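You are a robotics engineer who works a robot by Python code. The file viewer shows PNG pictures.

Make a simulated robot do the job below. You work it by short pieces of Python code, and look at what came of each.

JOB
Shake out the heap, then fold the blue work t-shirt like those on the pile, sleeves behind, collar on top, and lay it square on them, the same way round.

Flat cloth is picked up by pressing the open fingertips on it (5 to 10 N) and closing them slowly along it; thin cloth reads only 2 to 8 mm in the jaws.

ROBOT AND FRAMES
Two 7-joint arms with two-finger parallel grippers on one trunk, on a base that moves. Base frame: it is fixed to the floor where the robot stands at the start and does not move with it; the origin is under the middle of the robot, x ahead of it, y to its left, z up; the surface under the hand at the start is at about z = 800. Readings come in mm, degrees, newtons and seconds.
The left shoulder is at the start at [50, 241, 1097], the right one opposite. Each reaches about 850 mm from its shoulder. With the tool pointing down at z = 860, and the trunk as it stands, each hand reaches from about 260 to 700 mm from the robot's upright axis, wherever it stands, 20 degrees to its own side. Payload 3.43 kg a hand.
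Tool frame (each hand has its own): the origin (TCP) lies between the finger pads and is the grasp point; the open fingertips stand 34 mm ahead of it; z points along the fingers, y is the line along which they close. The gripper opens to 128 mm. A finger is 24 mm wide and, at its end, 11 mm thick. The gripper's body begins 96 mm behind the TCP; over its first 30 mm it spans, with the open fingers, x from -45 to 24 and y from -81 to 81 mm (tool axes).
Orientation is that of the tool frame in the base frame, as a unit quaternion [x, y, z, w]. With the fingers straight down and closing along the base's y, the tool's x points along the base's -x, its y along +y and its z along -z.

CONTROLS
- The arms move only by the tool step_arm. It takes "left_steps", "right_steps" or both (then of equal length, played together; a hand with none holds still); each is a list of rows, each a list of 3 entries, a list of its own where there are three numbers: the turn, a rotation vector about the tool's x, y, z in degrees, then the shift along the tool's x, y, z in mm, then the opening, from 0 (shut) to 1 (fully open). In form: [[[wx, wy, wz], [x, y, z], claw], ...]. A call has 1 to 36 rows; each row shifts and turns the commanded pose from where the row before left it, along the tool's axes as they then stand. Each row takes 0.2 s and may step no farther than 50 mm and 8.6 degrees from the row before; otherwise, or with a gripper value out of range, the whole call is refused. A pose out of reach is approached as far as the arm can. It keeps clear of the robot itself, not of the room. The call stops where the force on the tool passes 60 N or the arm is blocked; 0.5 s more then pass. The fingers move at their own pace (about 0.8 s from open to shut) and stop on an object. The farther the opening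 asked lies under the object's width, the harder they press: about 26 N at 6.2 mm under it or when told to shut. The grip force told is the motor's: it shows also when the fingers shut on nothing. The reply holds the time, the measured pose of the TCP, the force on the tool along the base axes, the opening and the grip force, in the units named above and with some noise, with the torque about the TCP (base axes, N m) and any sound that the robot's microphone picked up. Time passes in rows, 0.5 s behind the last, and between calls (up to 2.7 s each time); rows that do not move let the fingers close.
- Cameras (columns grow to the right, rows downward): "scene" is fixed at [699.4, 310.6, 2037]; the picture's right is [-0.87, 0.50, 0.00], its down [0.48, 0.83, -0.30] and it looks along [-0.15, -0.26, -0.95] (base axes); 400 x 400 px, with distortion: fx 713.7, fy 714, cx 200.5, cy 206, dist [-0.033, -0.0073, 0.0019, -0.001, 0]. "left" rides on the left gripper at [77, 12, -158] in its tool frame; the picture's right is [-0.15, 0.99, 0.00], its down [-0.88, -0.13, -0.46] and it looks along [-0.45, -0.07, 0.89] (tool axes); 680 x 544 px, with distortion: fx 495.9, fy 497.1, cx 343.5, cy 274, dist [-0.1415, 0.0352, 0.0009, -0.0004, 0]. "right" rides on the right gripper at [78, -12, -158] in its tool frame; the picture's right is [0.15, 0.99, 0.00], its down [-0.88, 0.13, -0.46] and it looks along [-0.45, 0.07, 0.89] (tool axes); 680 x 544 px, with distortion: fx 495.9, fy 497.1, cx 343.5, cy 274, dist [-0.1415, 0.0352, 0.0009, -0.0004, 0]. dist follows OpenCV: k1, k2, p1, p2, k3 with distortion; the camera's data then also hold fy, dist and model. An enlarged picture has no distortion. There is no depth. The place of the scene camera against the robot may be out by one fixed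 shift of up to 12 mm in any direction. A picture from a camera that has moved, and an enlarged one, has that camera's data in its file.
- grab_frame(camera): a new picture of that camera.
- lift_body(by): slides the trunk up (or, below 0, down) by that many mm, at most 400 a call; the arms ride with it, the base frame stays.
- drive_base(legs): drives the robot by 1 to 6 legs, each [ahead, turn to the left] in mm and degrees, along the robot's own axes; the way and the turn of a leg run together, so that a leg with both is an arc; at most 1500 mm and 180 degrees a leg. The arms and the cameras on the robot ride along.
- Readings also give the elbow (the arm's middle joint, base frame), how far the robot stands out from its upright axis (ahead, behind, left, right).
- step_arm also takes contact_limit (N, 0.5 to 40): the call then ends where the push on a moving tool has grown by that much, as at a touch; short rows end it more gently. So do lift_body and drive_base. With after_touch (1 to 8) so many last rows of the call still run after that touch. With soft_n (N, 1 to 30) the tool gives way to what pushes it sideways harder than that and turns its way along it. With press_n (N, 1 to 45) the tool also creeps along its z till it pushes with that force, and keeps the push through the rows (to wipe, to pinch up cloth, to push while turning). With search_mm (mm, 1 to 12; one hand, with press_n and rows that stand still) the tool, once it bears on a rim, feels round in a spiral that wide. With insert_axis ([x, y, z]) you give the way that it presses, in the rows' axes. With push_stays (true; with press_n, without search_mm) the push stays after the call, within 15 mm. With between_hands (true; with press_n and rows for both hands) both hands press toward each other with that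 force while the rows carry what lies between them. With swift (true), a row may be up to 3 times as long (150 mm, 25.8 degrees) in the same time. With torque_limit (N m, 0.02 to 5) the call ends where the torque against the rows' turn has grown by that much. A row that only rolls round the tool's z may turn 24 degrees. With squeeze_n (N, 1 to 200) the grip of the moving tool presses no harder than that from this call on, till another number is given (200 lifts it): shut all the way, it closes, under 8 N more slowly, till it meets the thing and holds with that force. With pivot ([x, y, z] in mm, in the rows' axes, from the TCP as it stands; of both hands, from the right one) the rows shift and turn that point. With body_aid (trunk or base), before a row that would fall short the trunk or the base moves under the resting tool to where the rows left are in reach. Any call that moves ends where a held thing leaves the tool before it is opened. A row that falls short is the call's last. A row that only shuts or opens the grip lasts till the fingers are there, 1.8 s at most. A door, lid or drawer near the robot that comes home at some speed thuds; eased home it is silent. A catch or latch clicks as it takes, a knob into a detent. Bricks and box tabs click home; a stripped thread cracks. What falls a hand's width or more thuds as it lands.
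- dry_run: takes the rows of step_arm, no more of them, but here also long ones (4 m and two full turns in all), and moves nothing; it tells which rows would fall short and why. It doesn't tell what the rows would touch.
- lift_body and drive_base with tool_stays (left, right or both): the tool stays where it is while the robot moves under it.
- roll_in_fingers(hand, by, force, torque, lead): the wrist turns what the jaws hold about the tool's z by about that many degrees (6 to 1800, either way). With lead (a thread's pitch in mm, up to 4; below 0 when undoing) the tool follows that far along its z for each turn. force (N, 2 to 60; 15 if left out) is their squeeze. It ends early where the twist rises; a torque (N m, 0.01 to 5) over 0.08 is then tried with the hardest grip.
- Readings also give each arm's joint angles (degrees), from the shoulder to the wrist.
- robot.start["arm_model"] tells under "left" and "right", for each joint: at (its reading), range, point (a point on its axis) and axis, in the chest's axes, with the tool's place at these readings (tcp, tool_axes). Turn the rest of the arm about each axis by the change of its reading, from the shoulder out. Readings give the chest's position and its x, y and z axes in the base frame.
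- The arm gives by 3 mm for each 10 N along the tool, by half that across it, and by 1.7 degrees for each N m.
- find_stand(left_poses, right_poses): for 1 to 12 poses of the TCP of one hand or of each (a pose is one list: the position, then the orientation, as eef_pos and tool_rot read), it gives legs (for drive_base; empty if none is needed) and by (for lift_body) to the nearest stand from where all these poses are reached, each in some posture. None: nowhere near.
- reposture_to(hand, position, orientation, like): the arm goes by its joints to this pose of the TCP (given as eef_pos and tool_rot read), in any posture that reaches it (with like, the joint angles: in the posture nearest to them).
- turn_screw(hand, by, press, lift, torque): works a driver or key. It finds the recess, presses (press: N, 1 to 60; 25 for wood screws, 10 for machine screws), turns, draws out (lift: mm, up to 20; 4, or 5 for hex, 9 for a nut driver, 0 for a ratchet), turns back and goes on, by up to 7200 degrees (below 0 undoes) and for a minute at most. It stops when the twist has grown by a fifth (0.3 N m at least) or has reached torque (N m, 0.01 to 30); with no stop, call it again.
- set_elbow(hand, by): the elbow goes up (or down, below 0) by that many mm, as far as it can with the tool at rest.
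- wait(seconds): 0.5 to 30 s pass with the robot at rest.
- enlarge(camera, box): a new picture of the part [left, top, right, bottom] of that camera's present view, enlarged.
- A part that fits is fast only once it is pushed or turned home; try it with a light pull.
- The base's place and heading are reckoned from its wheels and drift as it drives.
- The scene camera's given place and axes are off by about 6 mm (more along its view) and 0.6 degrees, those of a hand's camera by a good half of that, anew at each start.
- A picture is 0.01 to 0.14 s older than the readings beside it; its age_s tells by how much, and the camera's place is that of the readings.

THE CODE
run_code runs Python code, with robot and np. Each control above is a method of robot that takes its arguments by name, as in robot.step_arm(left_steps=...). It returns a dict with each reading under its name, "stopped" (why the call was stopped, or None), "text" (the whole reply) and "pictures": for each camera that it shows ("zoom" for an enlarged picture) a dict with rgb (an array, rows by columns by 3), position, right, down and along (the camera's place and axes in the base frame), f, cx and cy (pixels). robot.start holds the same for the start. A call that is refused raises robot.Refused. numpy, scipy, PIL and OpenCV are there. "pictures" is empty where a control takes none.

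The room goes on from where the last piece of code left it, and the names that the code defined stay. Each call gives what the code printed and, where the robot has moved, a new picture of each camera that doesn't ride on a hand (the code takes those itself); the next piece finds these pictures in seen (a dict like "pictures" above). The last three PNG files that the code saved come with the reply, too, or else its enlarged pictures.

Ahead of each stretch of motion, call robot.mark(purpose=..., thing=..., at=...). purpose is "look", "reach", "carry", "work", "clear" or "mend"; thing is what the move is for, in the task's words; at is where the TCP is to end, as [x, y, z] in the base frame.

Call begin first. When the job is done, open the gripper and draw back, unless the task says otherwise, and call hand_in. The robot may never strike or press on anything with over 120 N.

Request:
begin()

```text
The code runs in /workdir/runs/start0.
time_s: 0.0
left_eef_pos: [373.4, 233.5, 1087.0]
left_tool_rot: [0.0, 1.0, -0.001, 0.001]
left_contact_force: [0.0, 0.0, 0.0]
left_moment: [0.0, 0.0, 0.0]
left_gripper_width: 128.0
left_grip_force: 0.1
left_joint angles: [-24.2, 136.5, 49.7, 107.2, 134.1, -90.4, 47.0]
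left_elbow: [158.0, 444.0, 1306.0]
right_eef_pos: [427.7, -104.5, 1106.4]
right_tool_rot: [0.0, 1.0, -0.001, 0.0]
right_contact_force: [0.0, 0.0, 0.0]
right_moment: [0.0, 0.0, 0.0]
right_gripper_width: 128.0
right_grip_force: 0.1
right_joint angles: [132.5, 24.7, -103.4, 86.8, 127.7, -97.9, 60.2]
right_elbow: [267.0, -353.0, 1289.0]
trunk travel left (down, up): [-268.0, 133.0]
robot x, y, heading: [-1.4, -0.9, 0.1]
stands out: [470.0, 280.0, 520.0, 420.0]
chest position: [-0.0, -0.0, 1096.9]
chest axes: [[1.0, 0.0, 0.0], [0.0, 1.0, 0.0], [0.0, 0.0, 1.0]]
at 0 s; pictures: scene
```

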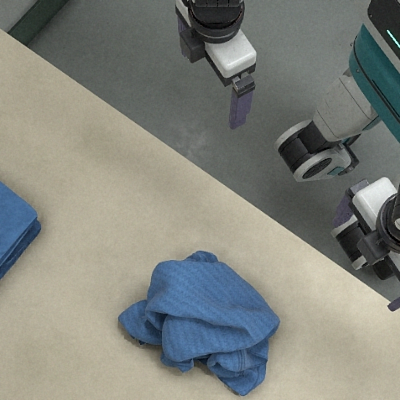

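```python
import numpy as np, cv2
from PIL import Image
print(robot.start.keys())
print(robot.start['arm_model'])
for c in ['left','right','scene']:
    r=robot.grab_frame(camera=c)
    p=r['pictures'][c]
    print(c,{k:v for k,v in p.items() if k!='rgb'})
    im=Image.fromarray(p['rgb'])
    if c=='scene': im=im.resize((1000,1000),Image.LANCZOS)
    im.save(f'{c}.png')
```

```text
dict_keys(['stopped', 'text', 'time_s', 'left_eef_pos', 'left_tool_rot', 'left_contact_force', 'left_moment', 'left_gripper_width', 'left_grip_force', 'left_joint angles', 'left_elbow', 'right_eef_pos', 'right_tool_rot', 'right_contact_force', 'right_moment', 'right_gripper_width', 'right_grip_force', 'right_joint angles', 'right_elbow', 'trunk travel left (down, up)', 'robot x, y, heading', 'stands out', 'chest position', 'chest axes', 'pictures', 'arm_model'])
{'left': {'at': [-24.19, 136.49, 49.69, 107.16, 134.07, -90.41, 47.03], 'range': [[-66.0, 170.0], [-23.0, 147.0], [-147.0, 147.0], [2.0, 144.0], [-164.0, 164.0], [-115.0, 115.0], [-172.0, 172.0]], 'point': [[50.0, 176.7, 0.0], [50.0, 241.1, 0.0], [77.6, 305.2, 61.5], [158.2, 443.5, 209.4], [234.1, 383.2, 224.2], [373.2, 233.9, 226.0], [373.2, 233.8, 171.0]], 'axis': [[0.0, -1.0, 0.0], [0.9122, 0.0, -0.4097], [-0.2971, -0.6884, -0.6616], [0.5131, 0.4692, -0.7187], [-0.6817, 0.7315, -0.0091], [-0.7316, -0.6818, 0.0003], [-0.0011, 0.0016, 1.0]], 'slides': [False, False, False, False, False, False, False], 'tcp': [373.4, 233.5, -10.0], 'tool_axes': [[-1.0, -0.0002, -0.0011], [-0.0002, 1.0, -0.0016], [0.0011, -0.0016, -1.0]]}, 'right': {'at': [132.45, 24.65, -103.39, 86.81, 127.71, -97.92, 60.17], 'range': [[-66.0, 170.0], [-23.0, 147.0], [-147.0, 147.0], [2.0, 144.0], [-164.0, 164.0], [-115.0, 115.0], [-172.0, 172.0]], 'point': [[50.0, -176.8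, 0.0], [50.0, -241.2, 0.0], [112.4, -279.9, 57.1], [267.0, -352.8, 192.2], [327.2, -279.6, 217.5], [427.6, -104.2, 245.4], [427.6, -104.3, 190.4]], 'axis': [[0.0, -1.0, 0.0], [0.675, 0.0, -0.7379], [0.6706, -0.4171, 0.6134], [-0.5853, 0.2105, 0.783], [0.4923, 0.8596, 0.1369], [0.8677, -0.4972, 0.0011], [0.0005, -0.0013, -1.0]], 'slides': [False, False, False, False, False, False, False], 'tcp': [427.7, -104.5, 9.4], 'tool_axes': [[-1.0, -0.0002, -0.0005], [-0.0002, 1.0, -0.0013], [0.0005, -0.0013, -1.0]]}}
left {'position': array([ 295.4,  245.3, 1246.6]), 'right': array([ 0.1462,  0.9893, -0.0016]), 'down': array([ 0.88  , -0.1293,  0.4571]), 'along': array([ 0.452 , -0.0682, -0.8894]), 'f': 495.9, 'cx': 343.5, 'cy': 274.0, 'fy': 497.1, 'dist': array([-0.1415,  0.0352,  0.0009, -0.0004,  0.    ]), 'model': 'radial', 'age_s': 0.043}
right {'position': array([ 350. , -116.3, 1265.5]), 'right': array([-0.1465,  0.9892, -0.0016]), 'down': array([0.8803, 0.1311, 0.456 ]), 'along': array([ 0.4514,  0.0654, -0.89  ]), 'f': 495.9, 'cx': 343.5, 'cy': 274.0, 'fy': 497.1, 'dist': array([-0.1415,  0.0352,  0.0009, -0.0004,  0.    ]), 'model': 'radial', 'age_s': 0.038}
scene {'position': array([ 699.4,  310.6, 2037. ]), 'right': array([-0.8655,  0.5009,  0.    ]), 'down': array([ 0.478 ,  0.826 , -0.2986]), 'along': array([-0.1496, -0.2584, -0.9544]), 'f': 713.7, 'cx': 200.5, 'cy': 206.0, 'fy': 714.0, 'dist': array([-0.033 , -0.0073,  0.0019, -0.001 ,  0.    ]), 'model': 'radial', 'age_s': 0.033}
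at 0 s; pictures: left.png, right.png, scene.png
```

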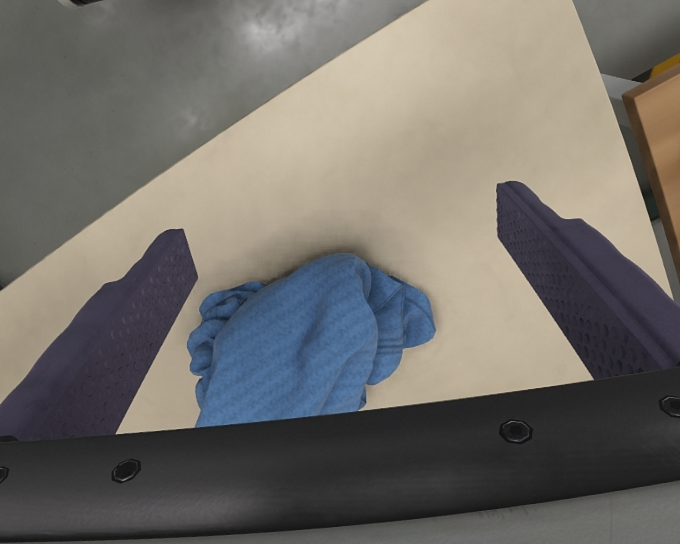

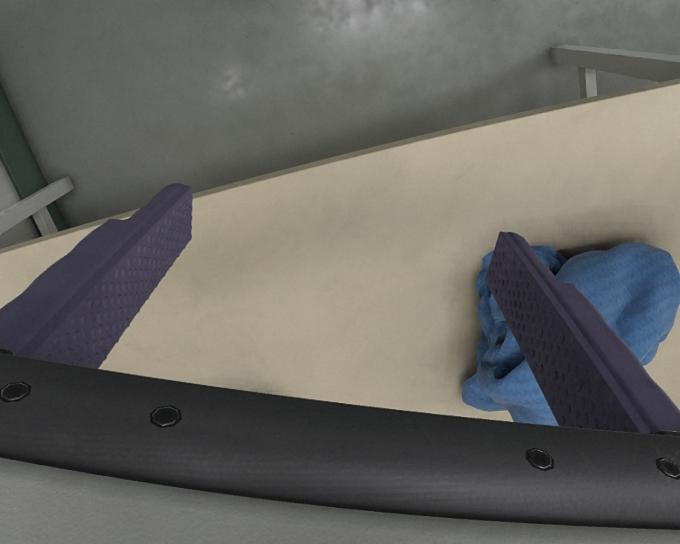

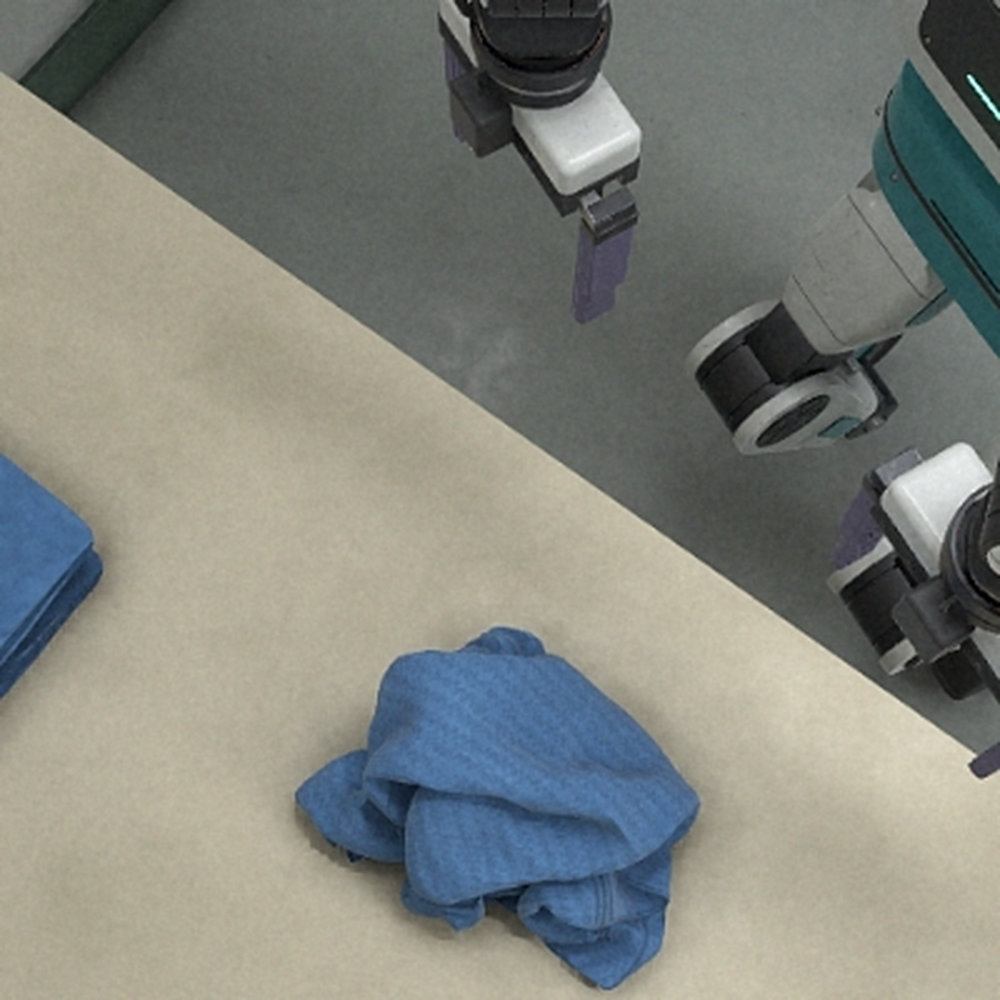

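```python
from scipy.spatial.transform import Rotation as Rot, Slerp
def Kof(p): return np.array([[p['f'],0,p['cx']],[0,p.get('fy',p['f']),p['cy']],[0,0,1.]])
def Rc(p): return np.array([p['right'],p['down'],p['along']])
def dis(p): 
    d=p.get('dist'); return np.zeros(5) if d is None else np.array(d,float)
def ray(p,u,v):
    n=cv2.undistortPoints(np.array([[[u,v]]],float),Kof(p),dis(p))[0,0]
    d=Rc(p).T@np.array([n[0],n[1],1]); return d/np.linalg.norm(d)
def hit(p,u,v,z=800):
    d=ray(p,u,v); o=np.array(p['position']); return o+d*(z-o[2])/d[2]
def proj(p,P):
    P=np.atleast_2d(np.array(P,float)); c=(P-np.array(p['position']))@Rc(p).T
    x=c[:,0]/c[:,2]; y=c[:,1]/c[:,2]; k1,k2,p1,p2,k3=dis(p); r2=x*x+y*y
    rad=1+k1*r2+k2*r2**2+k3*r2**3
    xd=x*rad+2*p1*x*y+p2*(r2+2*x*x); yd=y*rad+p1*(r2+2*y*y)+2*p2*x*y
    uv=np.stack([xd*p['f']+p['cx'],yd*p.get('fy',p['f'])+p['cy']],1)
    uv[(c[:,2]<=0)|(r2>1.6)]=-1e4
    return uv
def tri(obs):
    A=np.zeros((3,3));b=np.zeros(3)
    for p,u,v in obs:
        d=ray(p,u,v);M=np.eye(3)-np.outer(d,d);A+=M;b+=M@np.array(p['position'])
    X=np.linalg.solve(A,b)
    return X,[np.linalg.norm(np.cross(X-np.array(p['position']),ray(p,u,v))) for p,u,v in obs]
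def ortho(p,z=800,xr=(200,1200),yr=(-700,700),s=0.8,grid=100):
    # up=+x, left=+y
    H=int((xr[1]-xr[0])*s);W=int((yr[1]-yr[0])*s)
    xs=xr[1]-np.arange(H)/s; ys=yr[1]-np.arange(W)/s
    X,Y=np.meshgrid(xs,ys,indexing='ij')
    uv=proj(p,np.stack([X.ravel(),Y.ravel(),np.full(X.size,z)],1)).astype(np.float32)
    im=cv2.remap(np.ascontiguousarray(p['rgb']),uv[:,0].reshape(H,W),uv[:,1].reshape(H,W),cv2.INTER_CUBIC)
    if grid:
        ov=im.copy()
        for x in range(int(np.ceil(xr[0]/grid))*grid,int(xr[1])+1,grid):
            r=int((xr[1]-x)*s); cv2.line(ov,(0,r),(W,r),(255,255,0),1)
        for y in range(int(np.ceil(yr[0]/grid))*grid,int(yr[1])+1,grid):
            c=int((yr[1]-y)*s); cv2.line(ov,(c,0),(c,H),(255,255,0),1)
        im=cv2.addWeighted(ov,0.3,im,0.7,0)
        for x in range(int(np.ceil(xr[0]/grid))*grid,int(xr[1])+1,grid):
            r=int((xr[1]-x)*s); cv2.putText(im,str(x),(2,r-2),0,0.4,(255,60,60),1)
        for y in range(int(np.ceil(yr[0]/grid))*grid,int(yr[1])+1,grid):
            c=int((yr[1]-y)*s); cv2.putText(im,str(y),(c+2,12),0,0.4,(255,60,60),1)
    return im
def save(im,n): Image.fromarray(im).save(n)
def grab(c): return robot.grab_frame(camera=c)['pictures'][c]
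P0={c:grab(c) for c in ['left','right','scene']}
for c in P0: save(ortho(P0[c],xr=(100,1200),yr=(-800,900),s=0.6),f'o_{c}.png')
```

```text
at 0 s; pictures: o_left.png, o_right.png, o_scene.png
```

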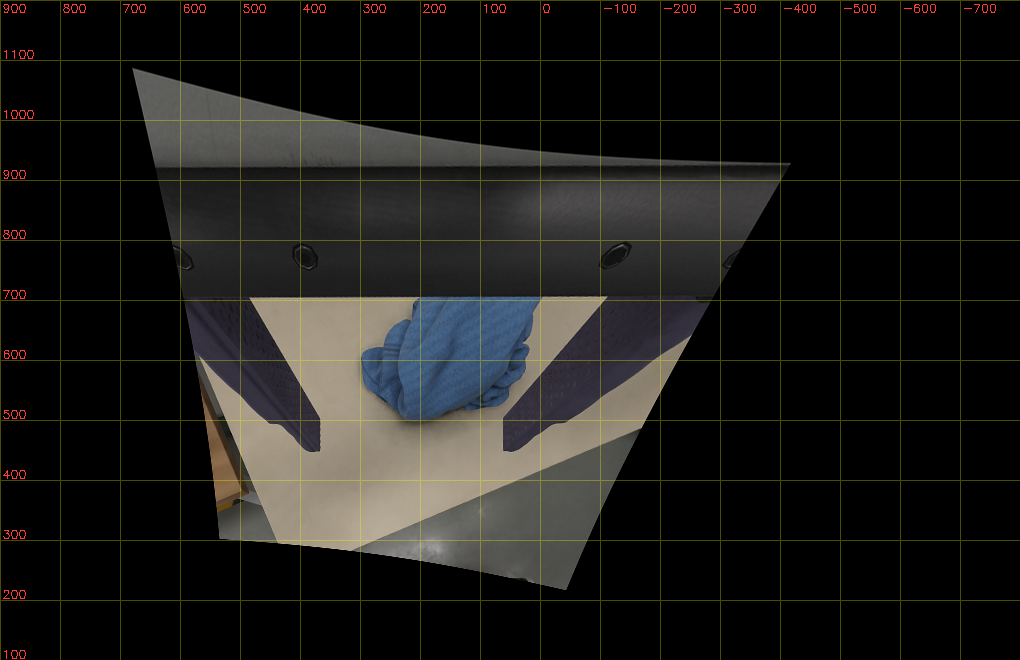

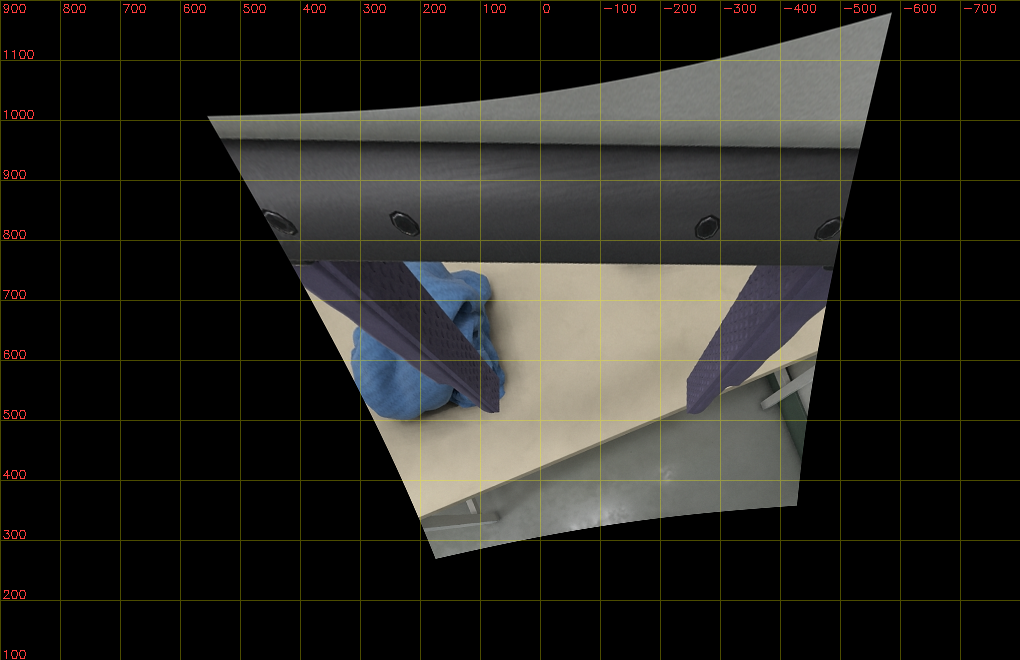

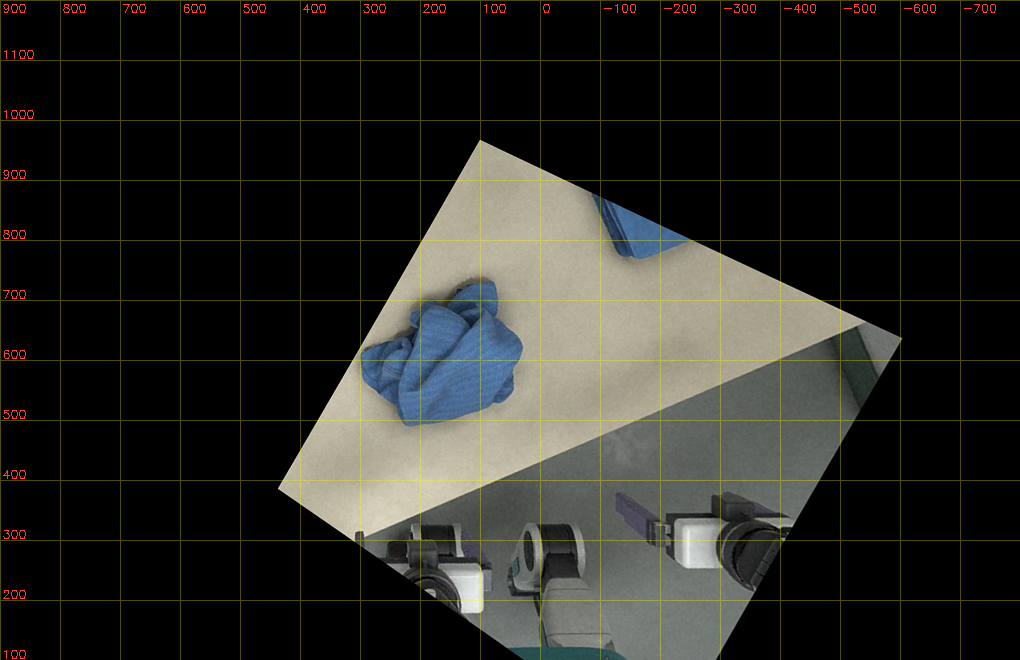

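```python
a=robot.enlarge(camera='scene',box=[110,235,290,400])['pictures']['zoom']; save(a['rgb'],'z1.png'); print(a['rgb'].shape)
b=robot.enlarge(camera='scene',box=[0,170,110,290])['pictures']['zoom']; save(b['rgb'],'z2.png')
c=robot.enlarge(camera='left',box=[170,230,450,440])['pictures']['zoom']; save(c['rgb'],'z3.png')
s=P0['scene']
E=[hit(s,0,29),hit(s,200,166),hit(s,388,300)]
print(E)
l=P0['left']; print(hit(l,0,292),hit(l,428,0),hit(l,573,0),hit(l,670,280))
```

```text
(400, 400, 3)
[array([ 664.88644372, -541.11490163,  800.        ]), array([467.49670502, -91.82404394, 800.        ]), array([307.69020171, 288.88754922, 800.        ])]
[ 488.8688164  -168.70302934  800.        ] [283.06856844 316.49521319 800.        ] [295.65382369 438.77634082 800.        ] [580.82818939 560.5491109  800.        ]
at 0 s; pictures: z1.png, z2.png, z3.png
```

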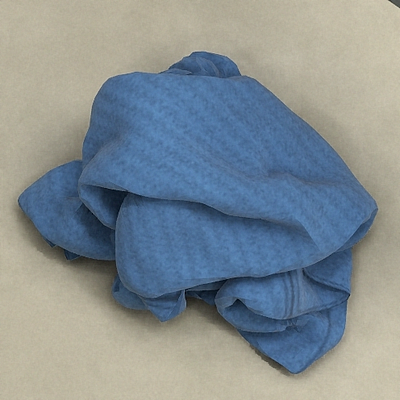

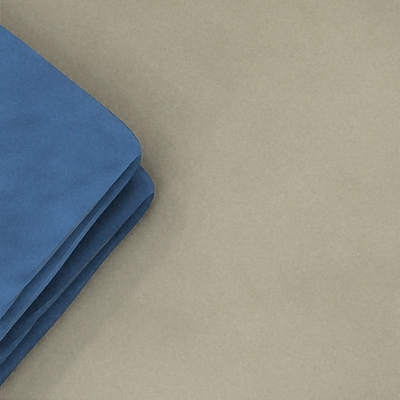

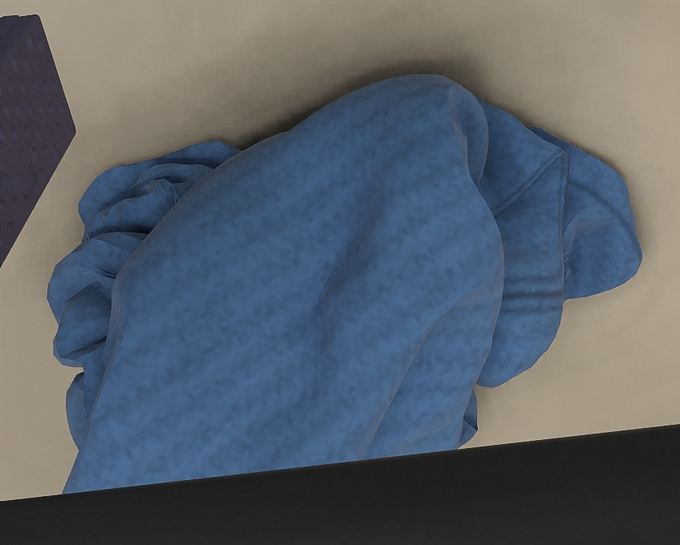

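```python
TH=np.radians(23.3)
RT=Rot.from_euler('z',TH)
def T2B(p): return RT.apply(np.array(p,float))
def B2T(p): return RT.inv().apply(np.array(p,float))
for e in E: print(B2T(e))
for px in [(349,62),(362,25),(400,140),(275,145),(300,180),(332,232),(318,105)]:
    print(px,[hit(s,*px,z=z).round()[:2] for z in (100,400,800,1000,1200)])
def camT(p):
    q=dict(p)
    for k in ['position','right','down','along']: q[k]=B2T(p[k])
    return q
def G(c): return camT(grab(c))
DOWN=Rot.from_quat([0,1,0,0])
def ori(yaw=0,pitch=0,roll=0):
    # table frame; pitch>0 tips the fingers towards the yawed forward direction; roll>0 tips the fingers towards the yawed left
    return Rot.from_euler('z',yaw,degrees=True)*Rot.from_euler('y',-pitch,degrees=True)*Rot.from_euler('x',roll,degrees=True)*DOWN
ST={'r':robot.start}
def upd(r):
    if 'left_eef_pos' in r: ST['r']=r
    return r
def pose(h):
    r=ST['r']; return B2T(r[h+'_eef_pos']), RT.inv()*Rot.from_quat(r[h+'_tool_rot'])
def rows_from(h,poses,start=None):
    p,R=start if start is not None else pose(h); out=[]
    for (p2,R2,g) in poses:
        out.append([[float(x) for x in (R.inv()*R2).as_rotvec(degrees=True)],[float(x) for x in R.inv().apply(np.array(p2)-p)],float(np.clip(g,0,1))])
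        p,R=np.array(p2,float),R2
    return out
r=robot.grab_frame(camera='scene'); print(r.keys())
p,R=pose('right'); 
rows=rows_from('right',[(p+np.array([20,-10,10])*i,ori(-23.3+3*i,4*i),1) for i in range(1,6)])
d=robot.dry_run(right_steps=rows); print(d)
```

```text
[ 396.62698253 -759.97786582  800.        ]
[ 393.05006941 -269.25168001  800.        ]
[396.86512318 143.62224873 800.        ]
(349, 62) [array([-227., -385.]), array([ -83., -277.]), array([ 108., -134.]), array([204., -62.]), array([299.,  10.])]
(362, 25) [array([-334., -473.]), array([-174., -351.]), array([  39., -190.]), array([ 146., -109.]), array([253., -28.])]
(400, 140) [array([-214.,  -96.]), array([-73., -33.]), array([116.,  51.]), array([210.,  93.]), array([305., 135.])]
(275, 145) [array([ 113., -266.]), array([ 204., -177.]), array([325., -58.]), array([386.,   2.]), array([446.,  61.])]
(300, 180) [array([ 108., -138.]), array([200., -69.]), array([322.,  24.]), array([383.,  70.]), array([444., 117.])]
(332, 232) [array([114.,  38.]), array([204.,  80.]), array([325., 136.]), array([386., 165.]), array([446., 193.])]
(318, 105) [array([ -66., -311.]), array([  53., -215.]), array([211., -87.]), array([290., -22.]), array([369.,  42.])]
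dict_keys(['stopped', 'text', 'taken', 'pictures'])
{'stopped': None, 'text': 'every row is in reach', 'every row is in reach': '', 'pictures': {}}
at 0 s; pictures: scene
```

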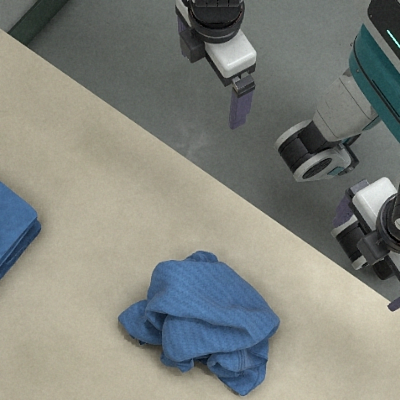

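```python
from scipy.interpolate import PchipInterpolator
def brief(r):
    upd(r)
    out=[f"t={r.get('time_s')} stopped={r['stopped']}"]
    for h in ['left','right']:
        p,R=pose(h); z=R.apply([0,0,1]); y=R.apply([0,1,0])
        out.append(f"{h}: p={p.round(1)} z={z.round(2)} y={y.round(2)} F={B2T(r[h+'_contact_force']).round(1)} w={r[h+'_gripper_width']} gf={r[h+'_grip_force']} J={np.round(r[h+'_joint angles']).astype(int).tolist()} elb={B2T(r[h+'_elbow']).round()}")
    b=r['robot x, y, heading']; out.append(f"base {B2T([b[0],b[1],0]).round(1)[:2]} hd {b[2]-23.3:.1f} chest z {r['chest position'][2]} travel {r['trunk travel left (down, up)']} out {r['stands out']}")
    known=set(robot.start.keys())
    for k in r:
        if k not in known: out.append(f'{k}: {r[k]}')
    print('\n'.join(out)); return r
GRIP={'left':1.0,'right':1.0}
def sample(h,wps,n,start=None,ease=True,ts=None):
    # wps: list of (p,R,g); smooth path through them in n rows
    p0,R0=start[:2] if start is not None else pose(h); g0=GRIP[h] if start is None or len(start)<3 else start[2]
    Ps=np.array([p0]+[w[0] for w in wps],float); Rs=Rot.concatenate([R0]+[w[1] for w in wps]); gs=np.array([g0]+[w[2] for w in wps],float)
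    if ts is None:
        d=np.maximum(np.linalg.norm(np.diff(Ps,axis=0),axis=1)/50,np.degrees((Rs[:-1].inv()*Rs[1:]).magnitude())/8.6)+1e-3
        t=np.r_[0,np.cumsum(d)]/d.sum()
    else: t=np.r_[0,ts]/ts[-1]
    x=np.arange(1,n+1)/n
    if ease: x=0.6*x+0.4*(0.5-0.5*np.cos(np.pi*x))
    x=np.clip(x,0,1)
    PP=PchipInterpolator(t,Ps)(x) if len(wps)>1 else Ps[0]+np.outer(x,Ps[1]-Ps[0])
    RR=Slerp(t,Rs)(x); gg=np.interp(x,t,gs)
    return [(PP[i],RR[i],gg[i]) for i in range(n)]
def okrows(rows,vmax,wmax): return all(np.linalg.norm(r[1])<=vmax and np.linalg.norm(r[0])<=wmax for r in rows)
def plan(L=None,R=None,vmax=45,wmax=8.3,nmin=1,ts=None,ease=True):
    for n in range(nmin,200):
        o={}
        if L: o['left_steps']=rows_from('left',sample('left',L,n,ts=ts,ease=ease))
        if R: o['right_steps']=rows_from('right',sample('right',R,n,ts=ts,ease=ease))
        if all(okrows(v,vmax,wmax) for v in o.values()): return o
def dry(o):
    n=len(next(iter(o.values())))
    if n>36:
        print('long',n); 
    t=robot.dry_run(**{k:v[:36] for k,v in o.items()})['text']; print('dry',n,':',t); return t.startswith('every row is in reach')
def run(o,quiet=False,**kw):
    n=len(next(iter(o.values())))
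    for i in range(0,n,36):
        r=upd(robot.step_arm(**{k:v[i:i+36] for k,v in o.items()},**kw))
        for k,v in o.items(): GRIP[k.split('_')[0]]=v[min(i+36,n)-1][2]
        if r['stopped']: break
    if not quiet: brief(r)
    return r
def mark(purpose,thing,at): robot.mark(purpose=purpose,thing=thing,at=[float(x) for x in T2B(at)])
mark('reach','the heap (blue work t-shirt)',[477,200,1087])
r=brief(robot.drive_base(legs=[[55,0],[50,23.2]]))
print(r['text'])
```

```text
t=2.5 stopped=None
left: p=[ 475.8  197.5 1087.2] z=[ 0. -0. -1.] y=[ 0.01  1.   -0.  ] F=[0.3 1.  0.8] w=128.0 gf=0.0 J=[-24, 136, 50, 107, 134, -90, 47] elb=[ 262.  410. 1306.]
right: p=[ 527.3 -141.2 1106.2] z=[-0. -0. -1.] y=[ 0.01  1.   -0.  ] F=[1.3 0.7 0.1] w=128.0 gf=0.0 J=[132, 25, -103, 87, 128, -98, 60] elb=[ 364. -388. 1289.]
base [ 96.4 -32.4] hd -0.6 chest z 1096.9 travel [-268.0, 133.0] out [470.0, 280.0, 520.0, 420.0]
time_s: 2.5
left_eef_pos: [358.9, 369.6, 1087.2]
left_tool_rot: [-0.198, 0.98, -0.001, 0.001]
left_contact_force: [-0.1, 1.0, 0.8]
left_moment: [-0.3, 0.01, 0.08]
left_gripper_width: 128.0
left_grip_force: 0.0
left_joint angles: [-24.1, 136.5, 49.7, 107.2, 134.1, -90.4, 47.0]
left_elbow: [79.0, 480.0, 1306.0]
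right_eef_pos: [540.1, 78.9, 1106.2]
right_tool_rot: [-0.198, 0.98, -0.001, 0.0]
right_contact_force: [0.9, 1.1, 0.1]
right_moment: [-0.31, 0.22, -0.05]
right_gripper_width: 128.0
right_grip_force: 0.0
right_joint angles: [132.4, 24.7, -103.3, 86.8, 127.7, -97.9, 60.2]
right_elbow: [488.0, -212.0, 1289.0]
trunk travel left (down, up): [-268.0, 133.0]
robot x, y, heading: [101.3, 8.4, 22.7]
stands out: [470.0, 280.0, 520.0, 420.0]
chest position: [105.2, 9.9, 1096.9]
chest axes: [[0.9221, 0.387, 0.0001], [-0.387, 0.9221, 0.0001], [0.0, -0.0002, 1.0]]
at 3 s; pictures: scene
```

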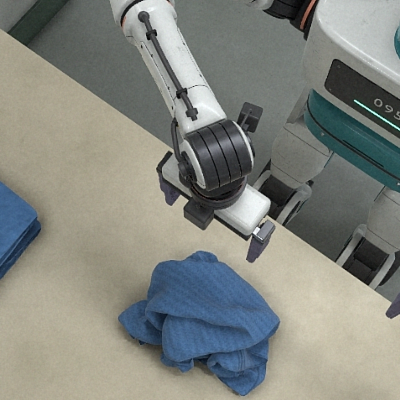

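```python
def both(tag=''):
    o={}
    for c in ['left','right']:
        o[c]=G(c); save(o[c]['rgb'][::-1,::-1].copy(),f'{c}{tag}.png')
    return o
P1=both()
o=plan(R=[([590,-430,1200],ori(-15,22),1)]); dry(o)
```

```text
dry 9 : every row is in reach
at 3 s; pictures: scene, left.png, right.png
```

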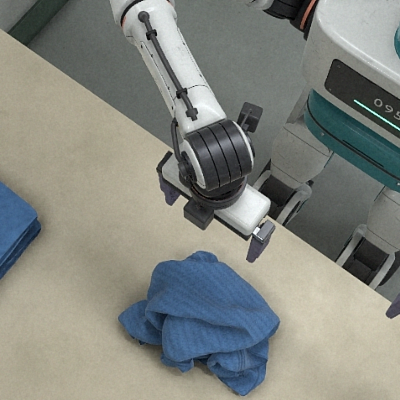

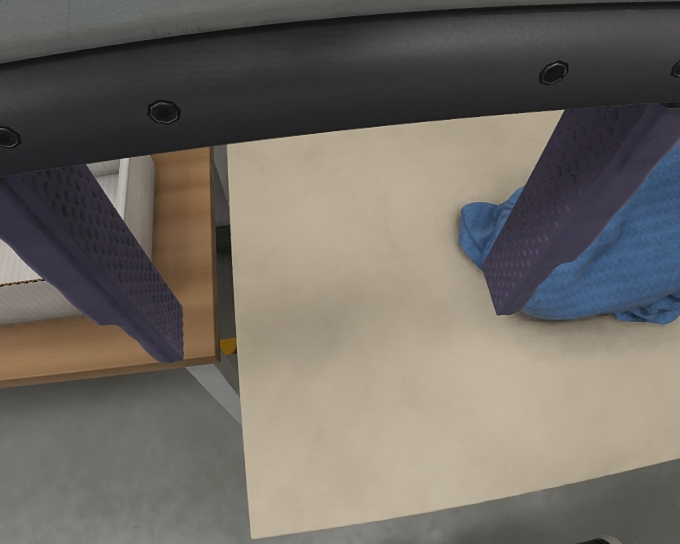

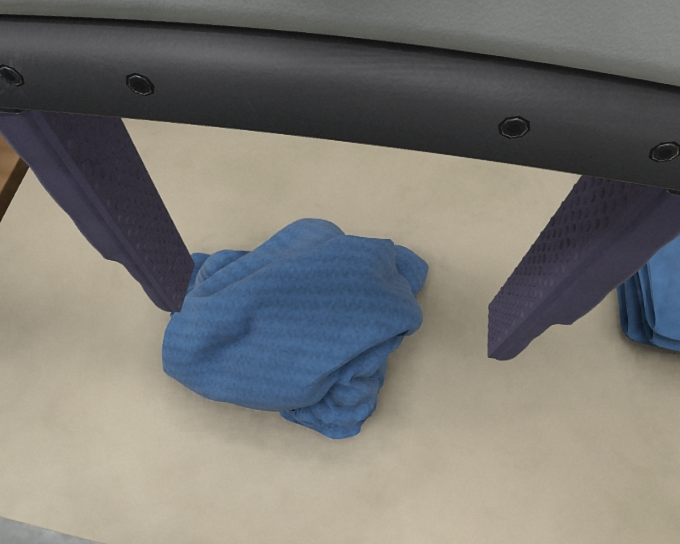

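```python
mark('look','the pile of folded t-shirts',[590,-430,1200])
r=run(o)
P2=G('right'); save(P2['rgb'][::-1,::-1].copy(),'right.png')
save(ortho(P2,z=800,xr=(350,1400),yr=(-1100,400),s=0.7),'o.png')
```

```text
t=4.8 stopped=None
left: p=[ 475.9  197.8 1087.1] z=[ 0. -0. -1.] y=[ 0.01  1.   -0.  ] F=[0.9 0.9 1.5] w=128.0 gf=0.0 J=[-24, 136, 50, 107, 134, -90, 47] elb=[ 262.  410. 1307.]
right: p=[ 589.2 -430.5 1199.7] z=[ 0.36 -0.1  -0.93] y=[0.26 0.97 0.  ] F=[ 0.7  1.  -1.2] w=128.0 gf=0.1 J=[144, 52, -109, 78, 103, -104, 37] elb=[ 271. -510. 1259.]
base [ 96.5 -32.4] hd -0.6 chest z 1097.6 travel [-268.0, 133.0] out [530.0, 280.0, 520.0, 540.0]
right joints allow a turn about the tool's z of: [140.0, -210.0]
at 5 s; pictures: scene, right.png, o.png
```

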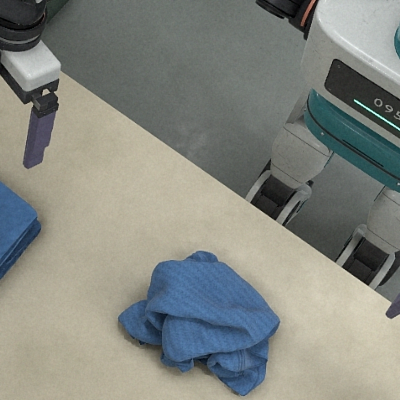

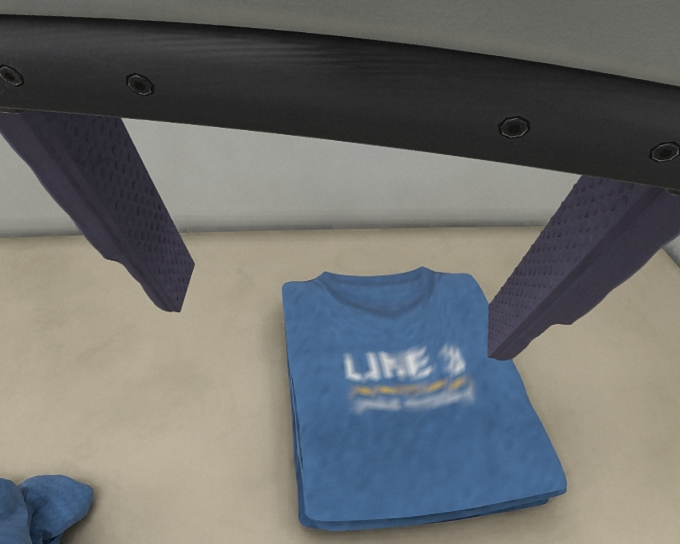

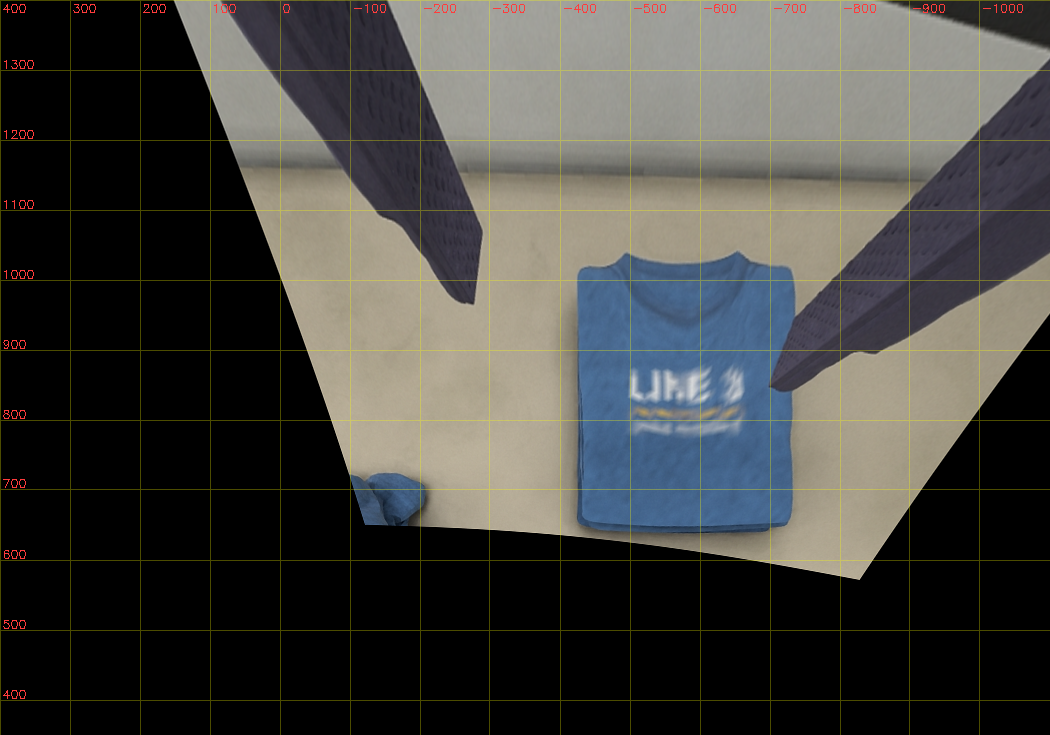

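```python
def Z(c,box): return camT(robot.enlarge(camera=c,box=[int(b) for b in box])['pictures']['zoom'])
def flipbox(b): return [680-b[2],544-b[3],680-b[0],544-b[1]]
z1=Z('right',flipbox([250,250,600,544])); save(z1['rgb'][::-1,::-1].copy(),'z1.png')
z2=Z('right',flipbox([270,450,390,544])); save(z2['rgb'][::-1,::-1].copy(),'z2.png')
S1=G('scene')
zs=Z('scene',[0,170,110,290])
ims=[ortho(p,z=840,xr=(600,800),yr=(-560,-380),s=2.2,grid=50) for p in (z1,zs,P1['right'])]
save(np.hstack(ims),'o.png')
```

```text
at 5 s; pictures: z1.png, z2.png, o.png
```

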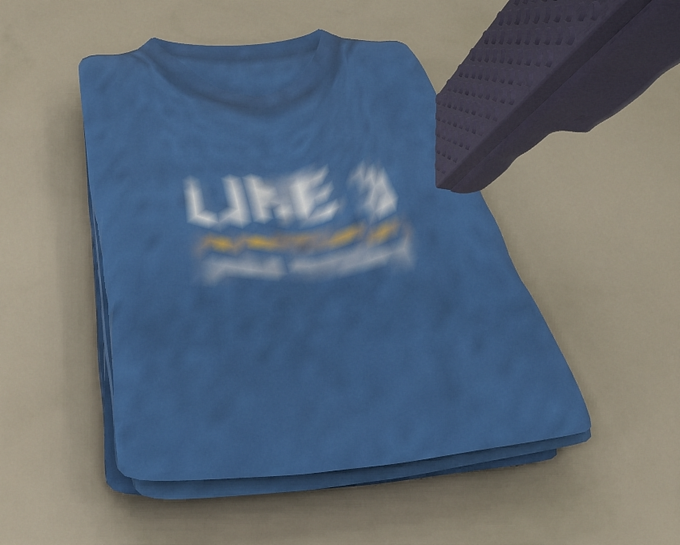

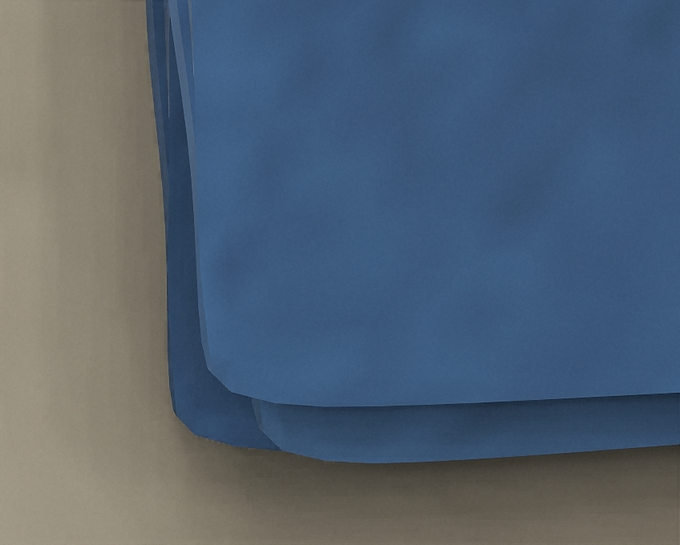

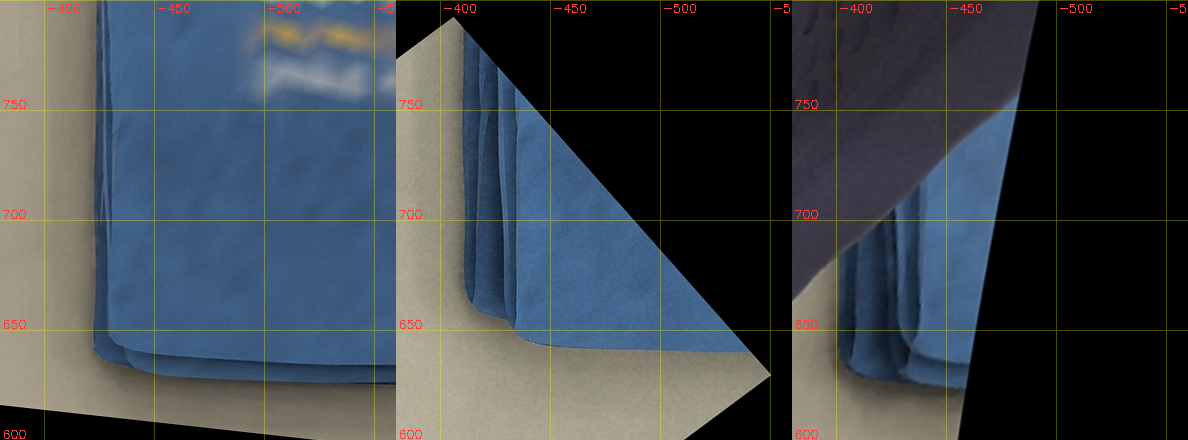

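```python
za=Z('scene',[200,320,280,400]); zb=Z('scene',[112,290,202,380]); zc=Z('scene',[150,240,240,330])
save(np.hstack([cv2.resize(z['rgb'],(600,600),interpolation=cv2.INTER_CUBIC) for z in (za,zb,zc)]),'z1.png')
zl=Z('left',flipbox([440,170,600,330])); save(zl['rgb'][::-1,::-1].copy(),'z2.png')
save(cv2.resize(P1['right']['rgb'][::-1,::-1][200:450,150:440],None,fx=3.4,fy=3.4,interpolation=cv2.INTER_CUBIC),'z3.png')
```

```text
at 5 s; pictures: z1.png, z2.png, z3.png
```

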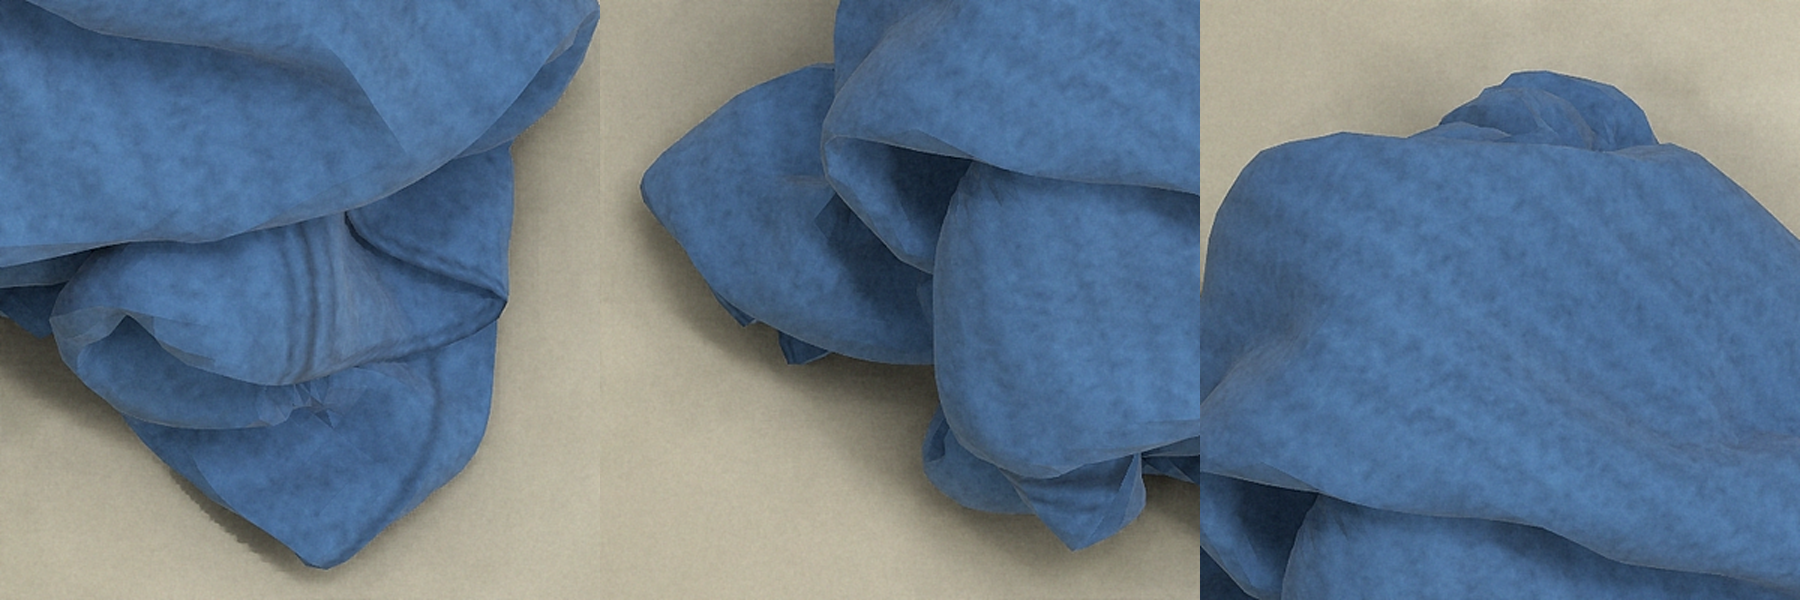

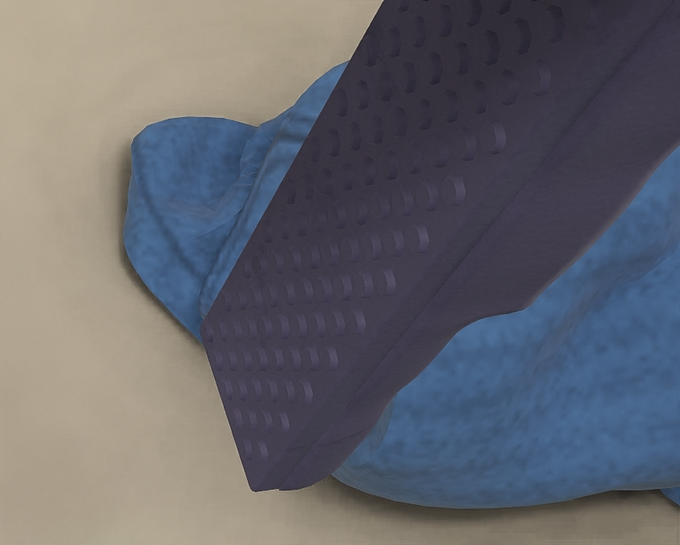

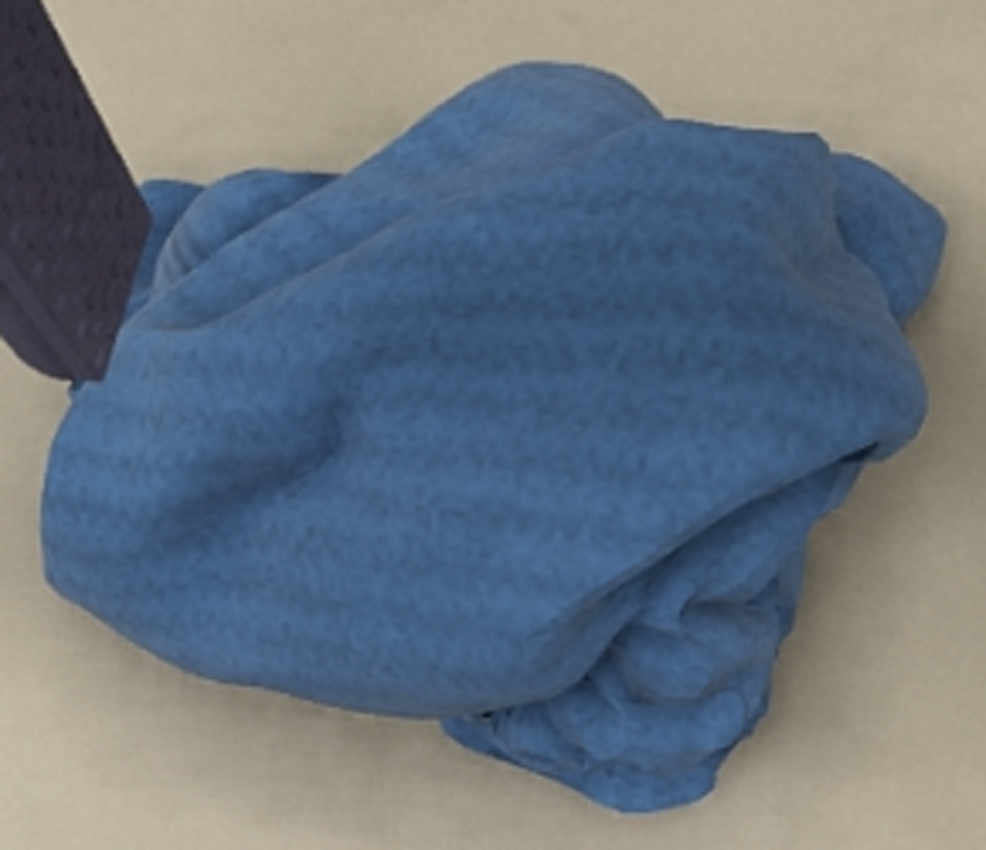

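```python
zl0=camT(c)
k=400/600
print('junction',tri([(za,503*k,300*k),(zl0,567,152)]))
print('dbl end',tri([(za,305*k,380*k),(zl0,562,303)]))
print('tip',tri([(za,325*k,568*k),(zl0,640,268)]))
print('lobe',tri([(za,52*k,320*k),(zl0,487,386)]))
ims=[ortho(p,z=825,xr=(520,720),yr=(-100,100),s=3,grid=50) for p in (za,zl0,zl)]
save(np.hstack(ims),'o.png')
```

```text
junction (array([607.44594559,  33.12515151, 800.77846628]), [np.float64(0.28016002608294105), np.float64(0.2801600260829555)])
dbl end (array([651.50640098,   5.01929341, 838.10209916]), [np.float64(2.2306827935105935), np.float64(2.2306827935104425)])
tip (array([679.15338938,  33.75671865, 799.76355479]), [np.float64(0.9988065641057055), np.float64(0.9988065641056406)])
lobe (array([674.39425954, -46.33997543, 836.67887606]), [np.float64(1.2444969398857215), np.float64(1.2444969398857222)])
at 5 s; pictures: o.png
```

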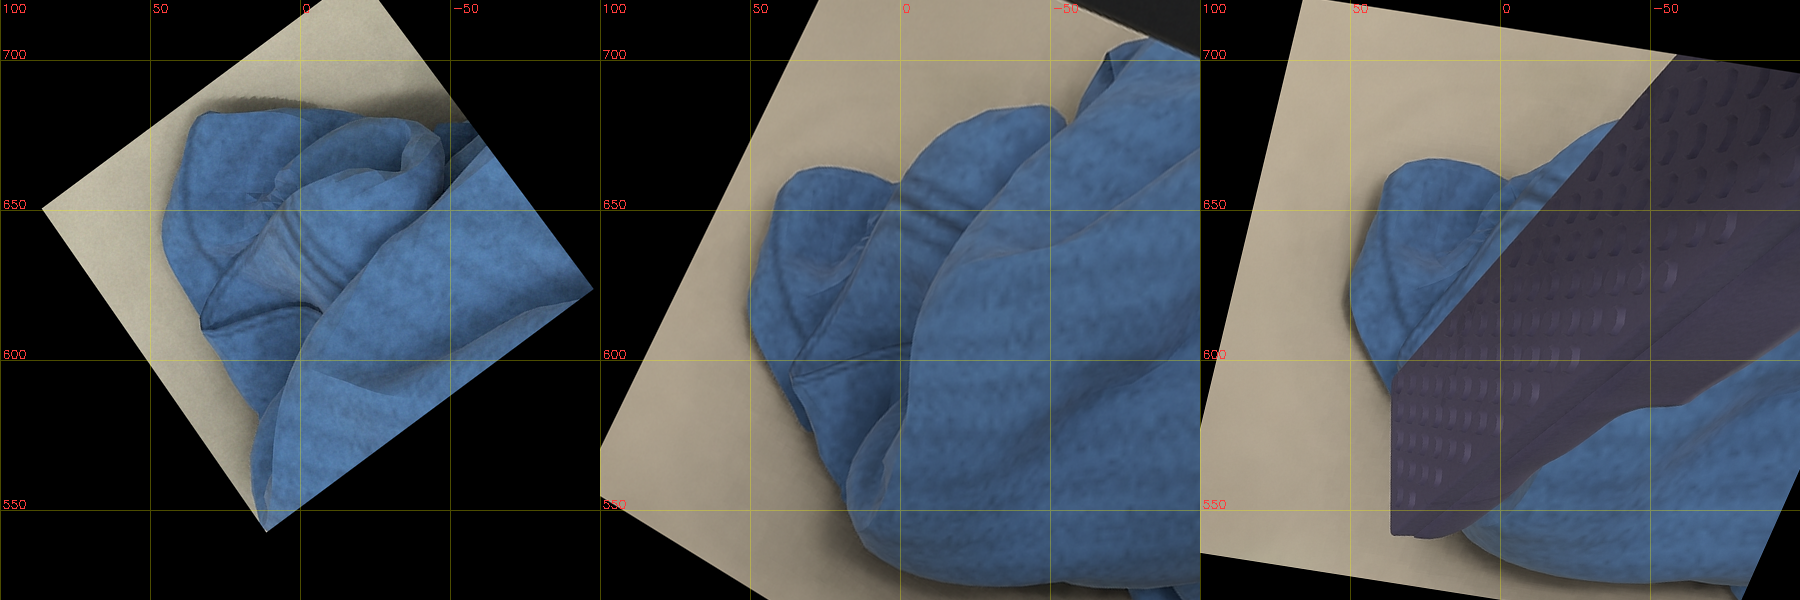

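```python
o=plan(L=[([625,22,945],ori(-49,0),0.55)],vmax=40)
if dry(o):
    mark('reach','hemmed corner of the blue t-shirt',[625,22,945])
    run(o)
    P3=G('left'); save(P3['rgb'][::-1,::-1].copy(),'left.png')
    z3=Z('left',flipbox([220,180,470,380])); save(z3['rgb'][::-1,::-1].copy(),'z1.png')
```

```text
dry 9 : left hand would fall short: row 5, 6, 7, 8, 9 (row 5: joint 1, 2 at its end (1 is at the shoulder); short by 9.0 mm and 2.0 degrees; another posture of the arm reaches the last pose; with body_aid the robot looks for a place from which the rows are in reach)
at 5 s; pictures: scene
```

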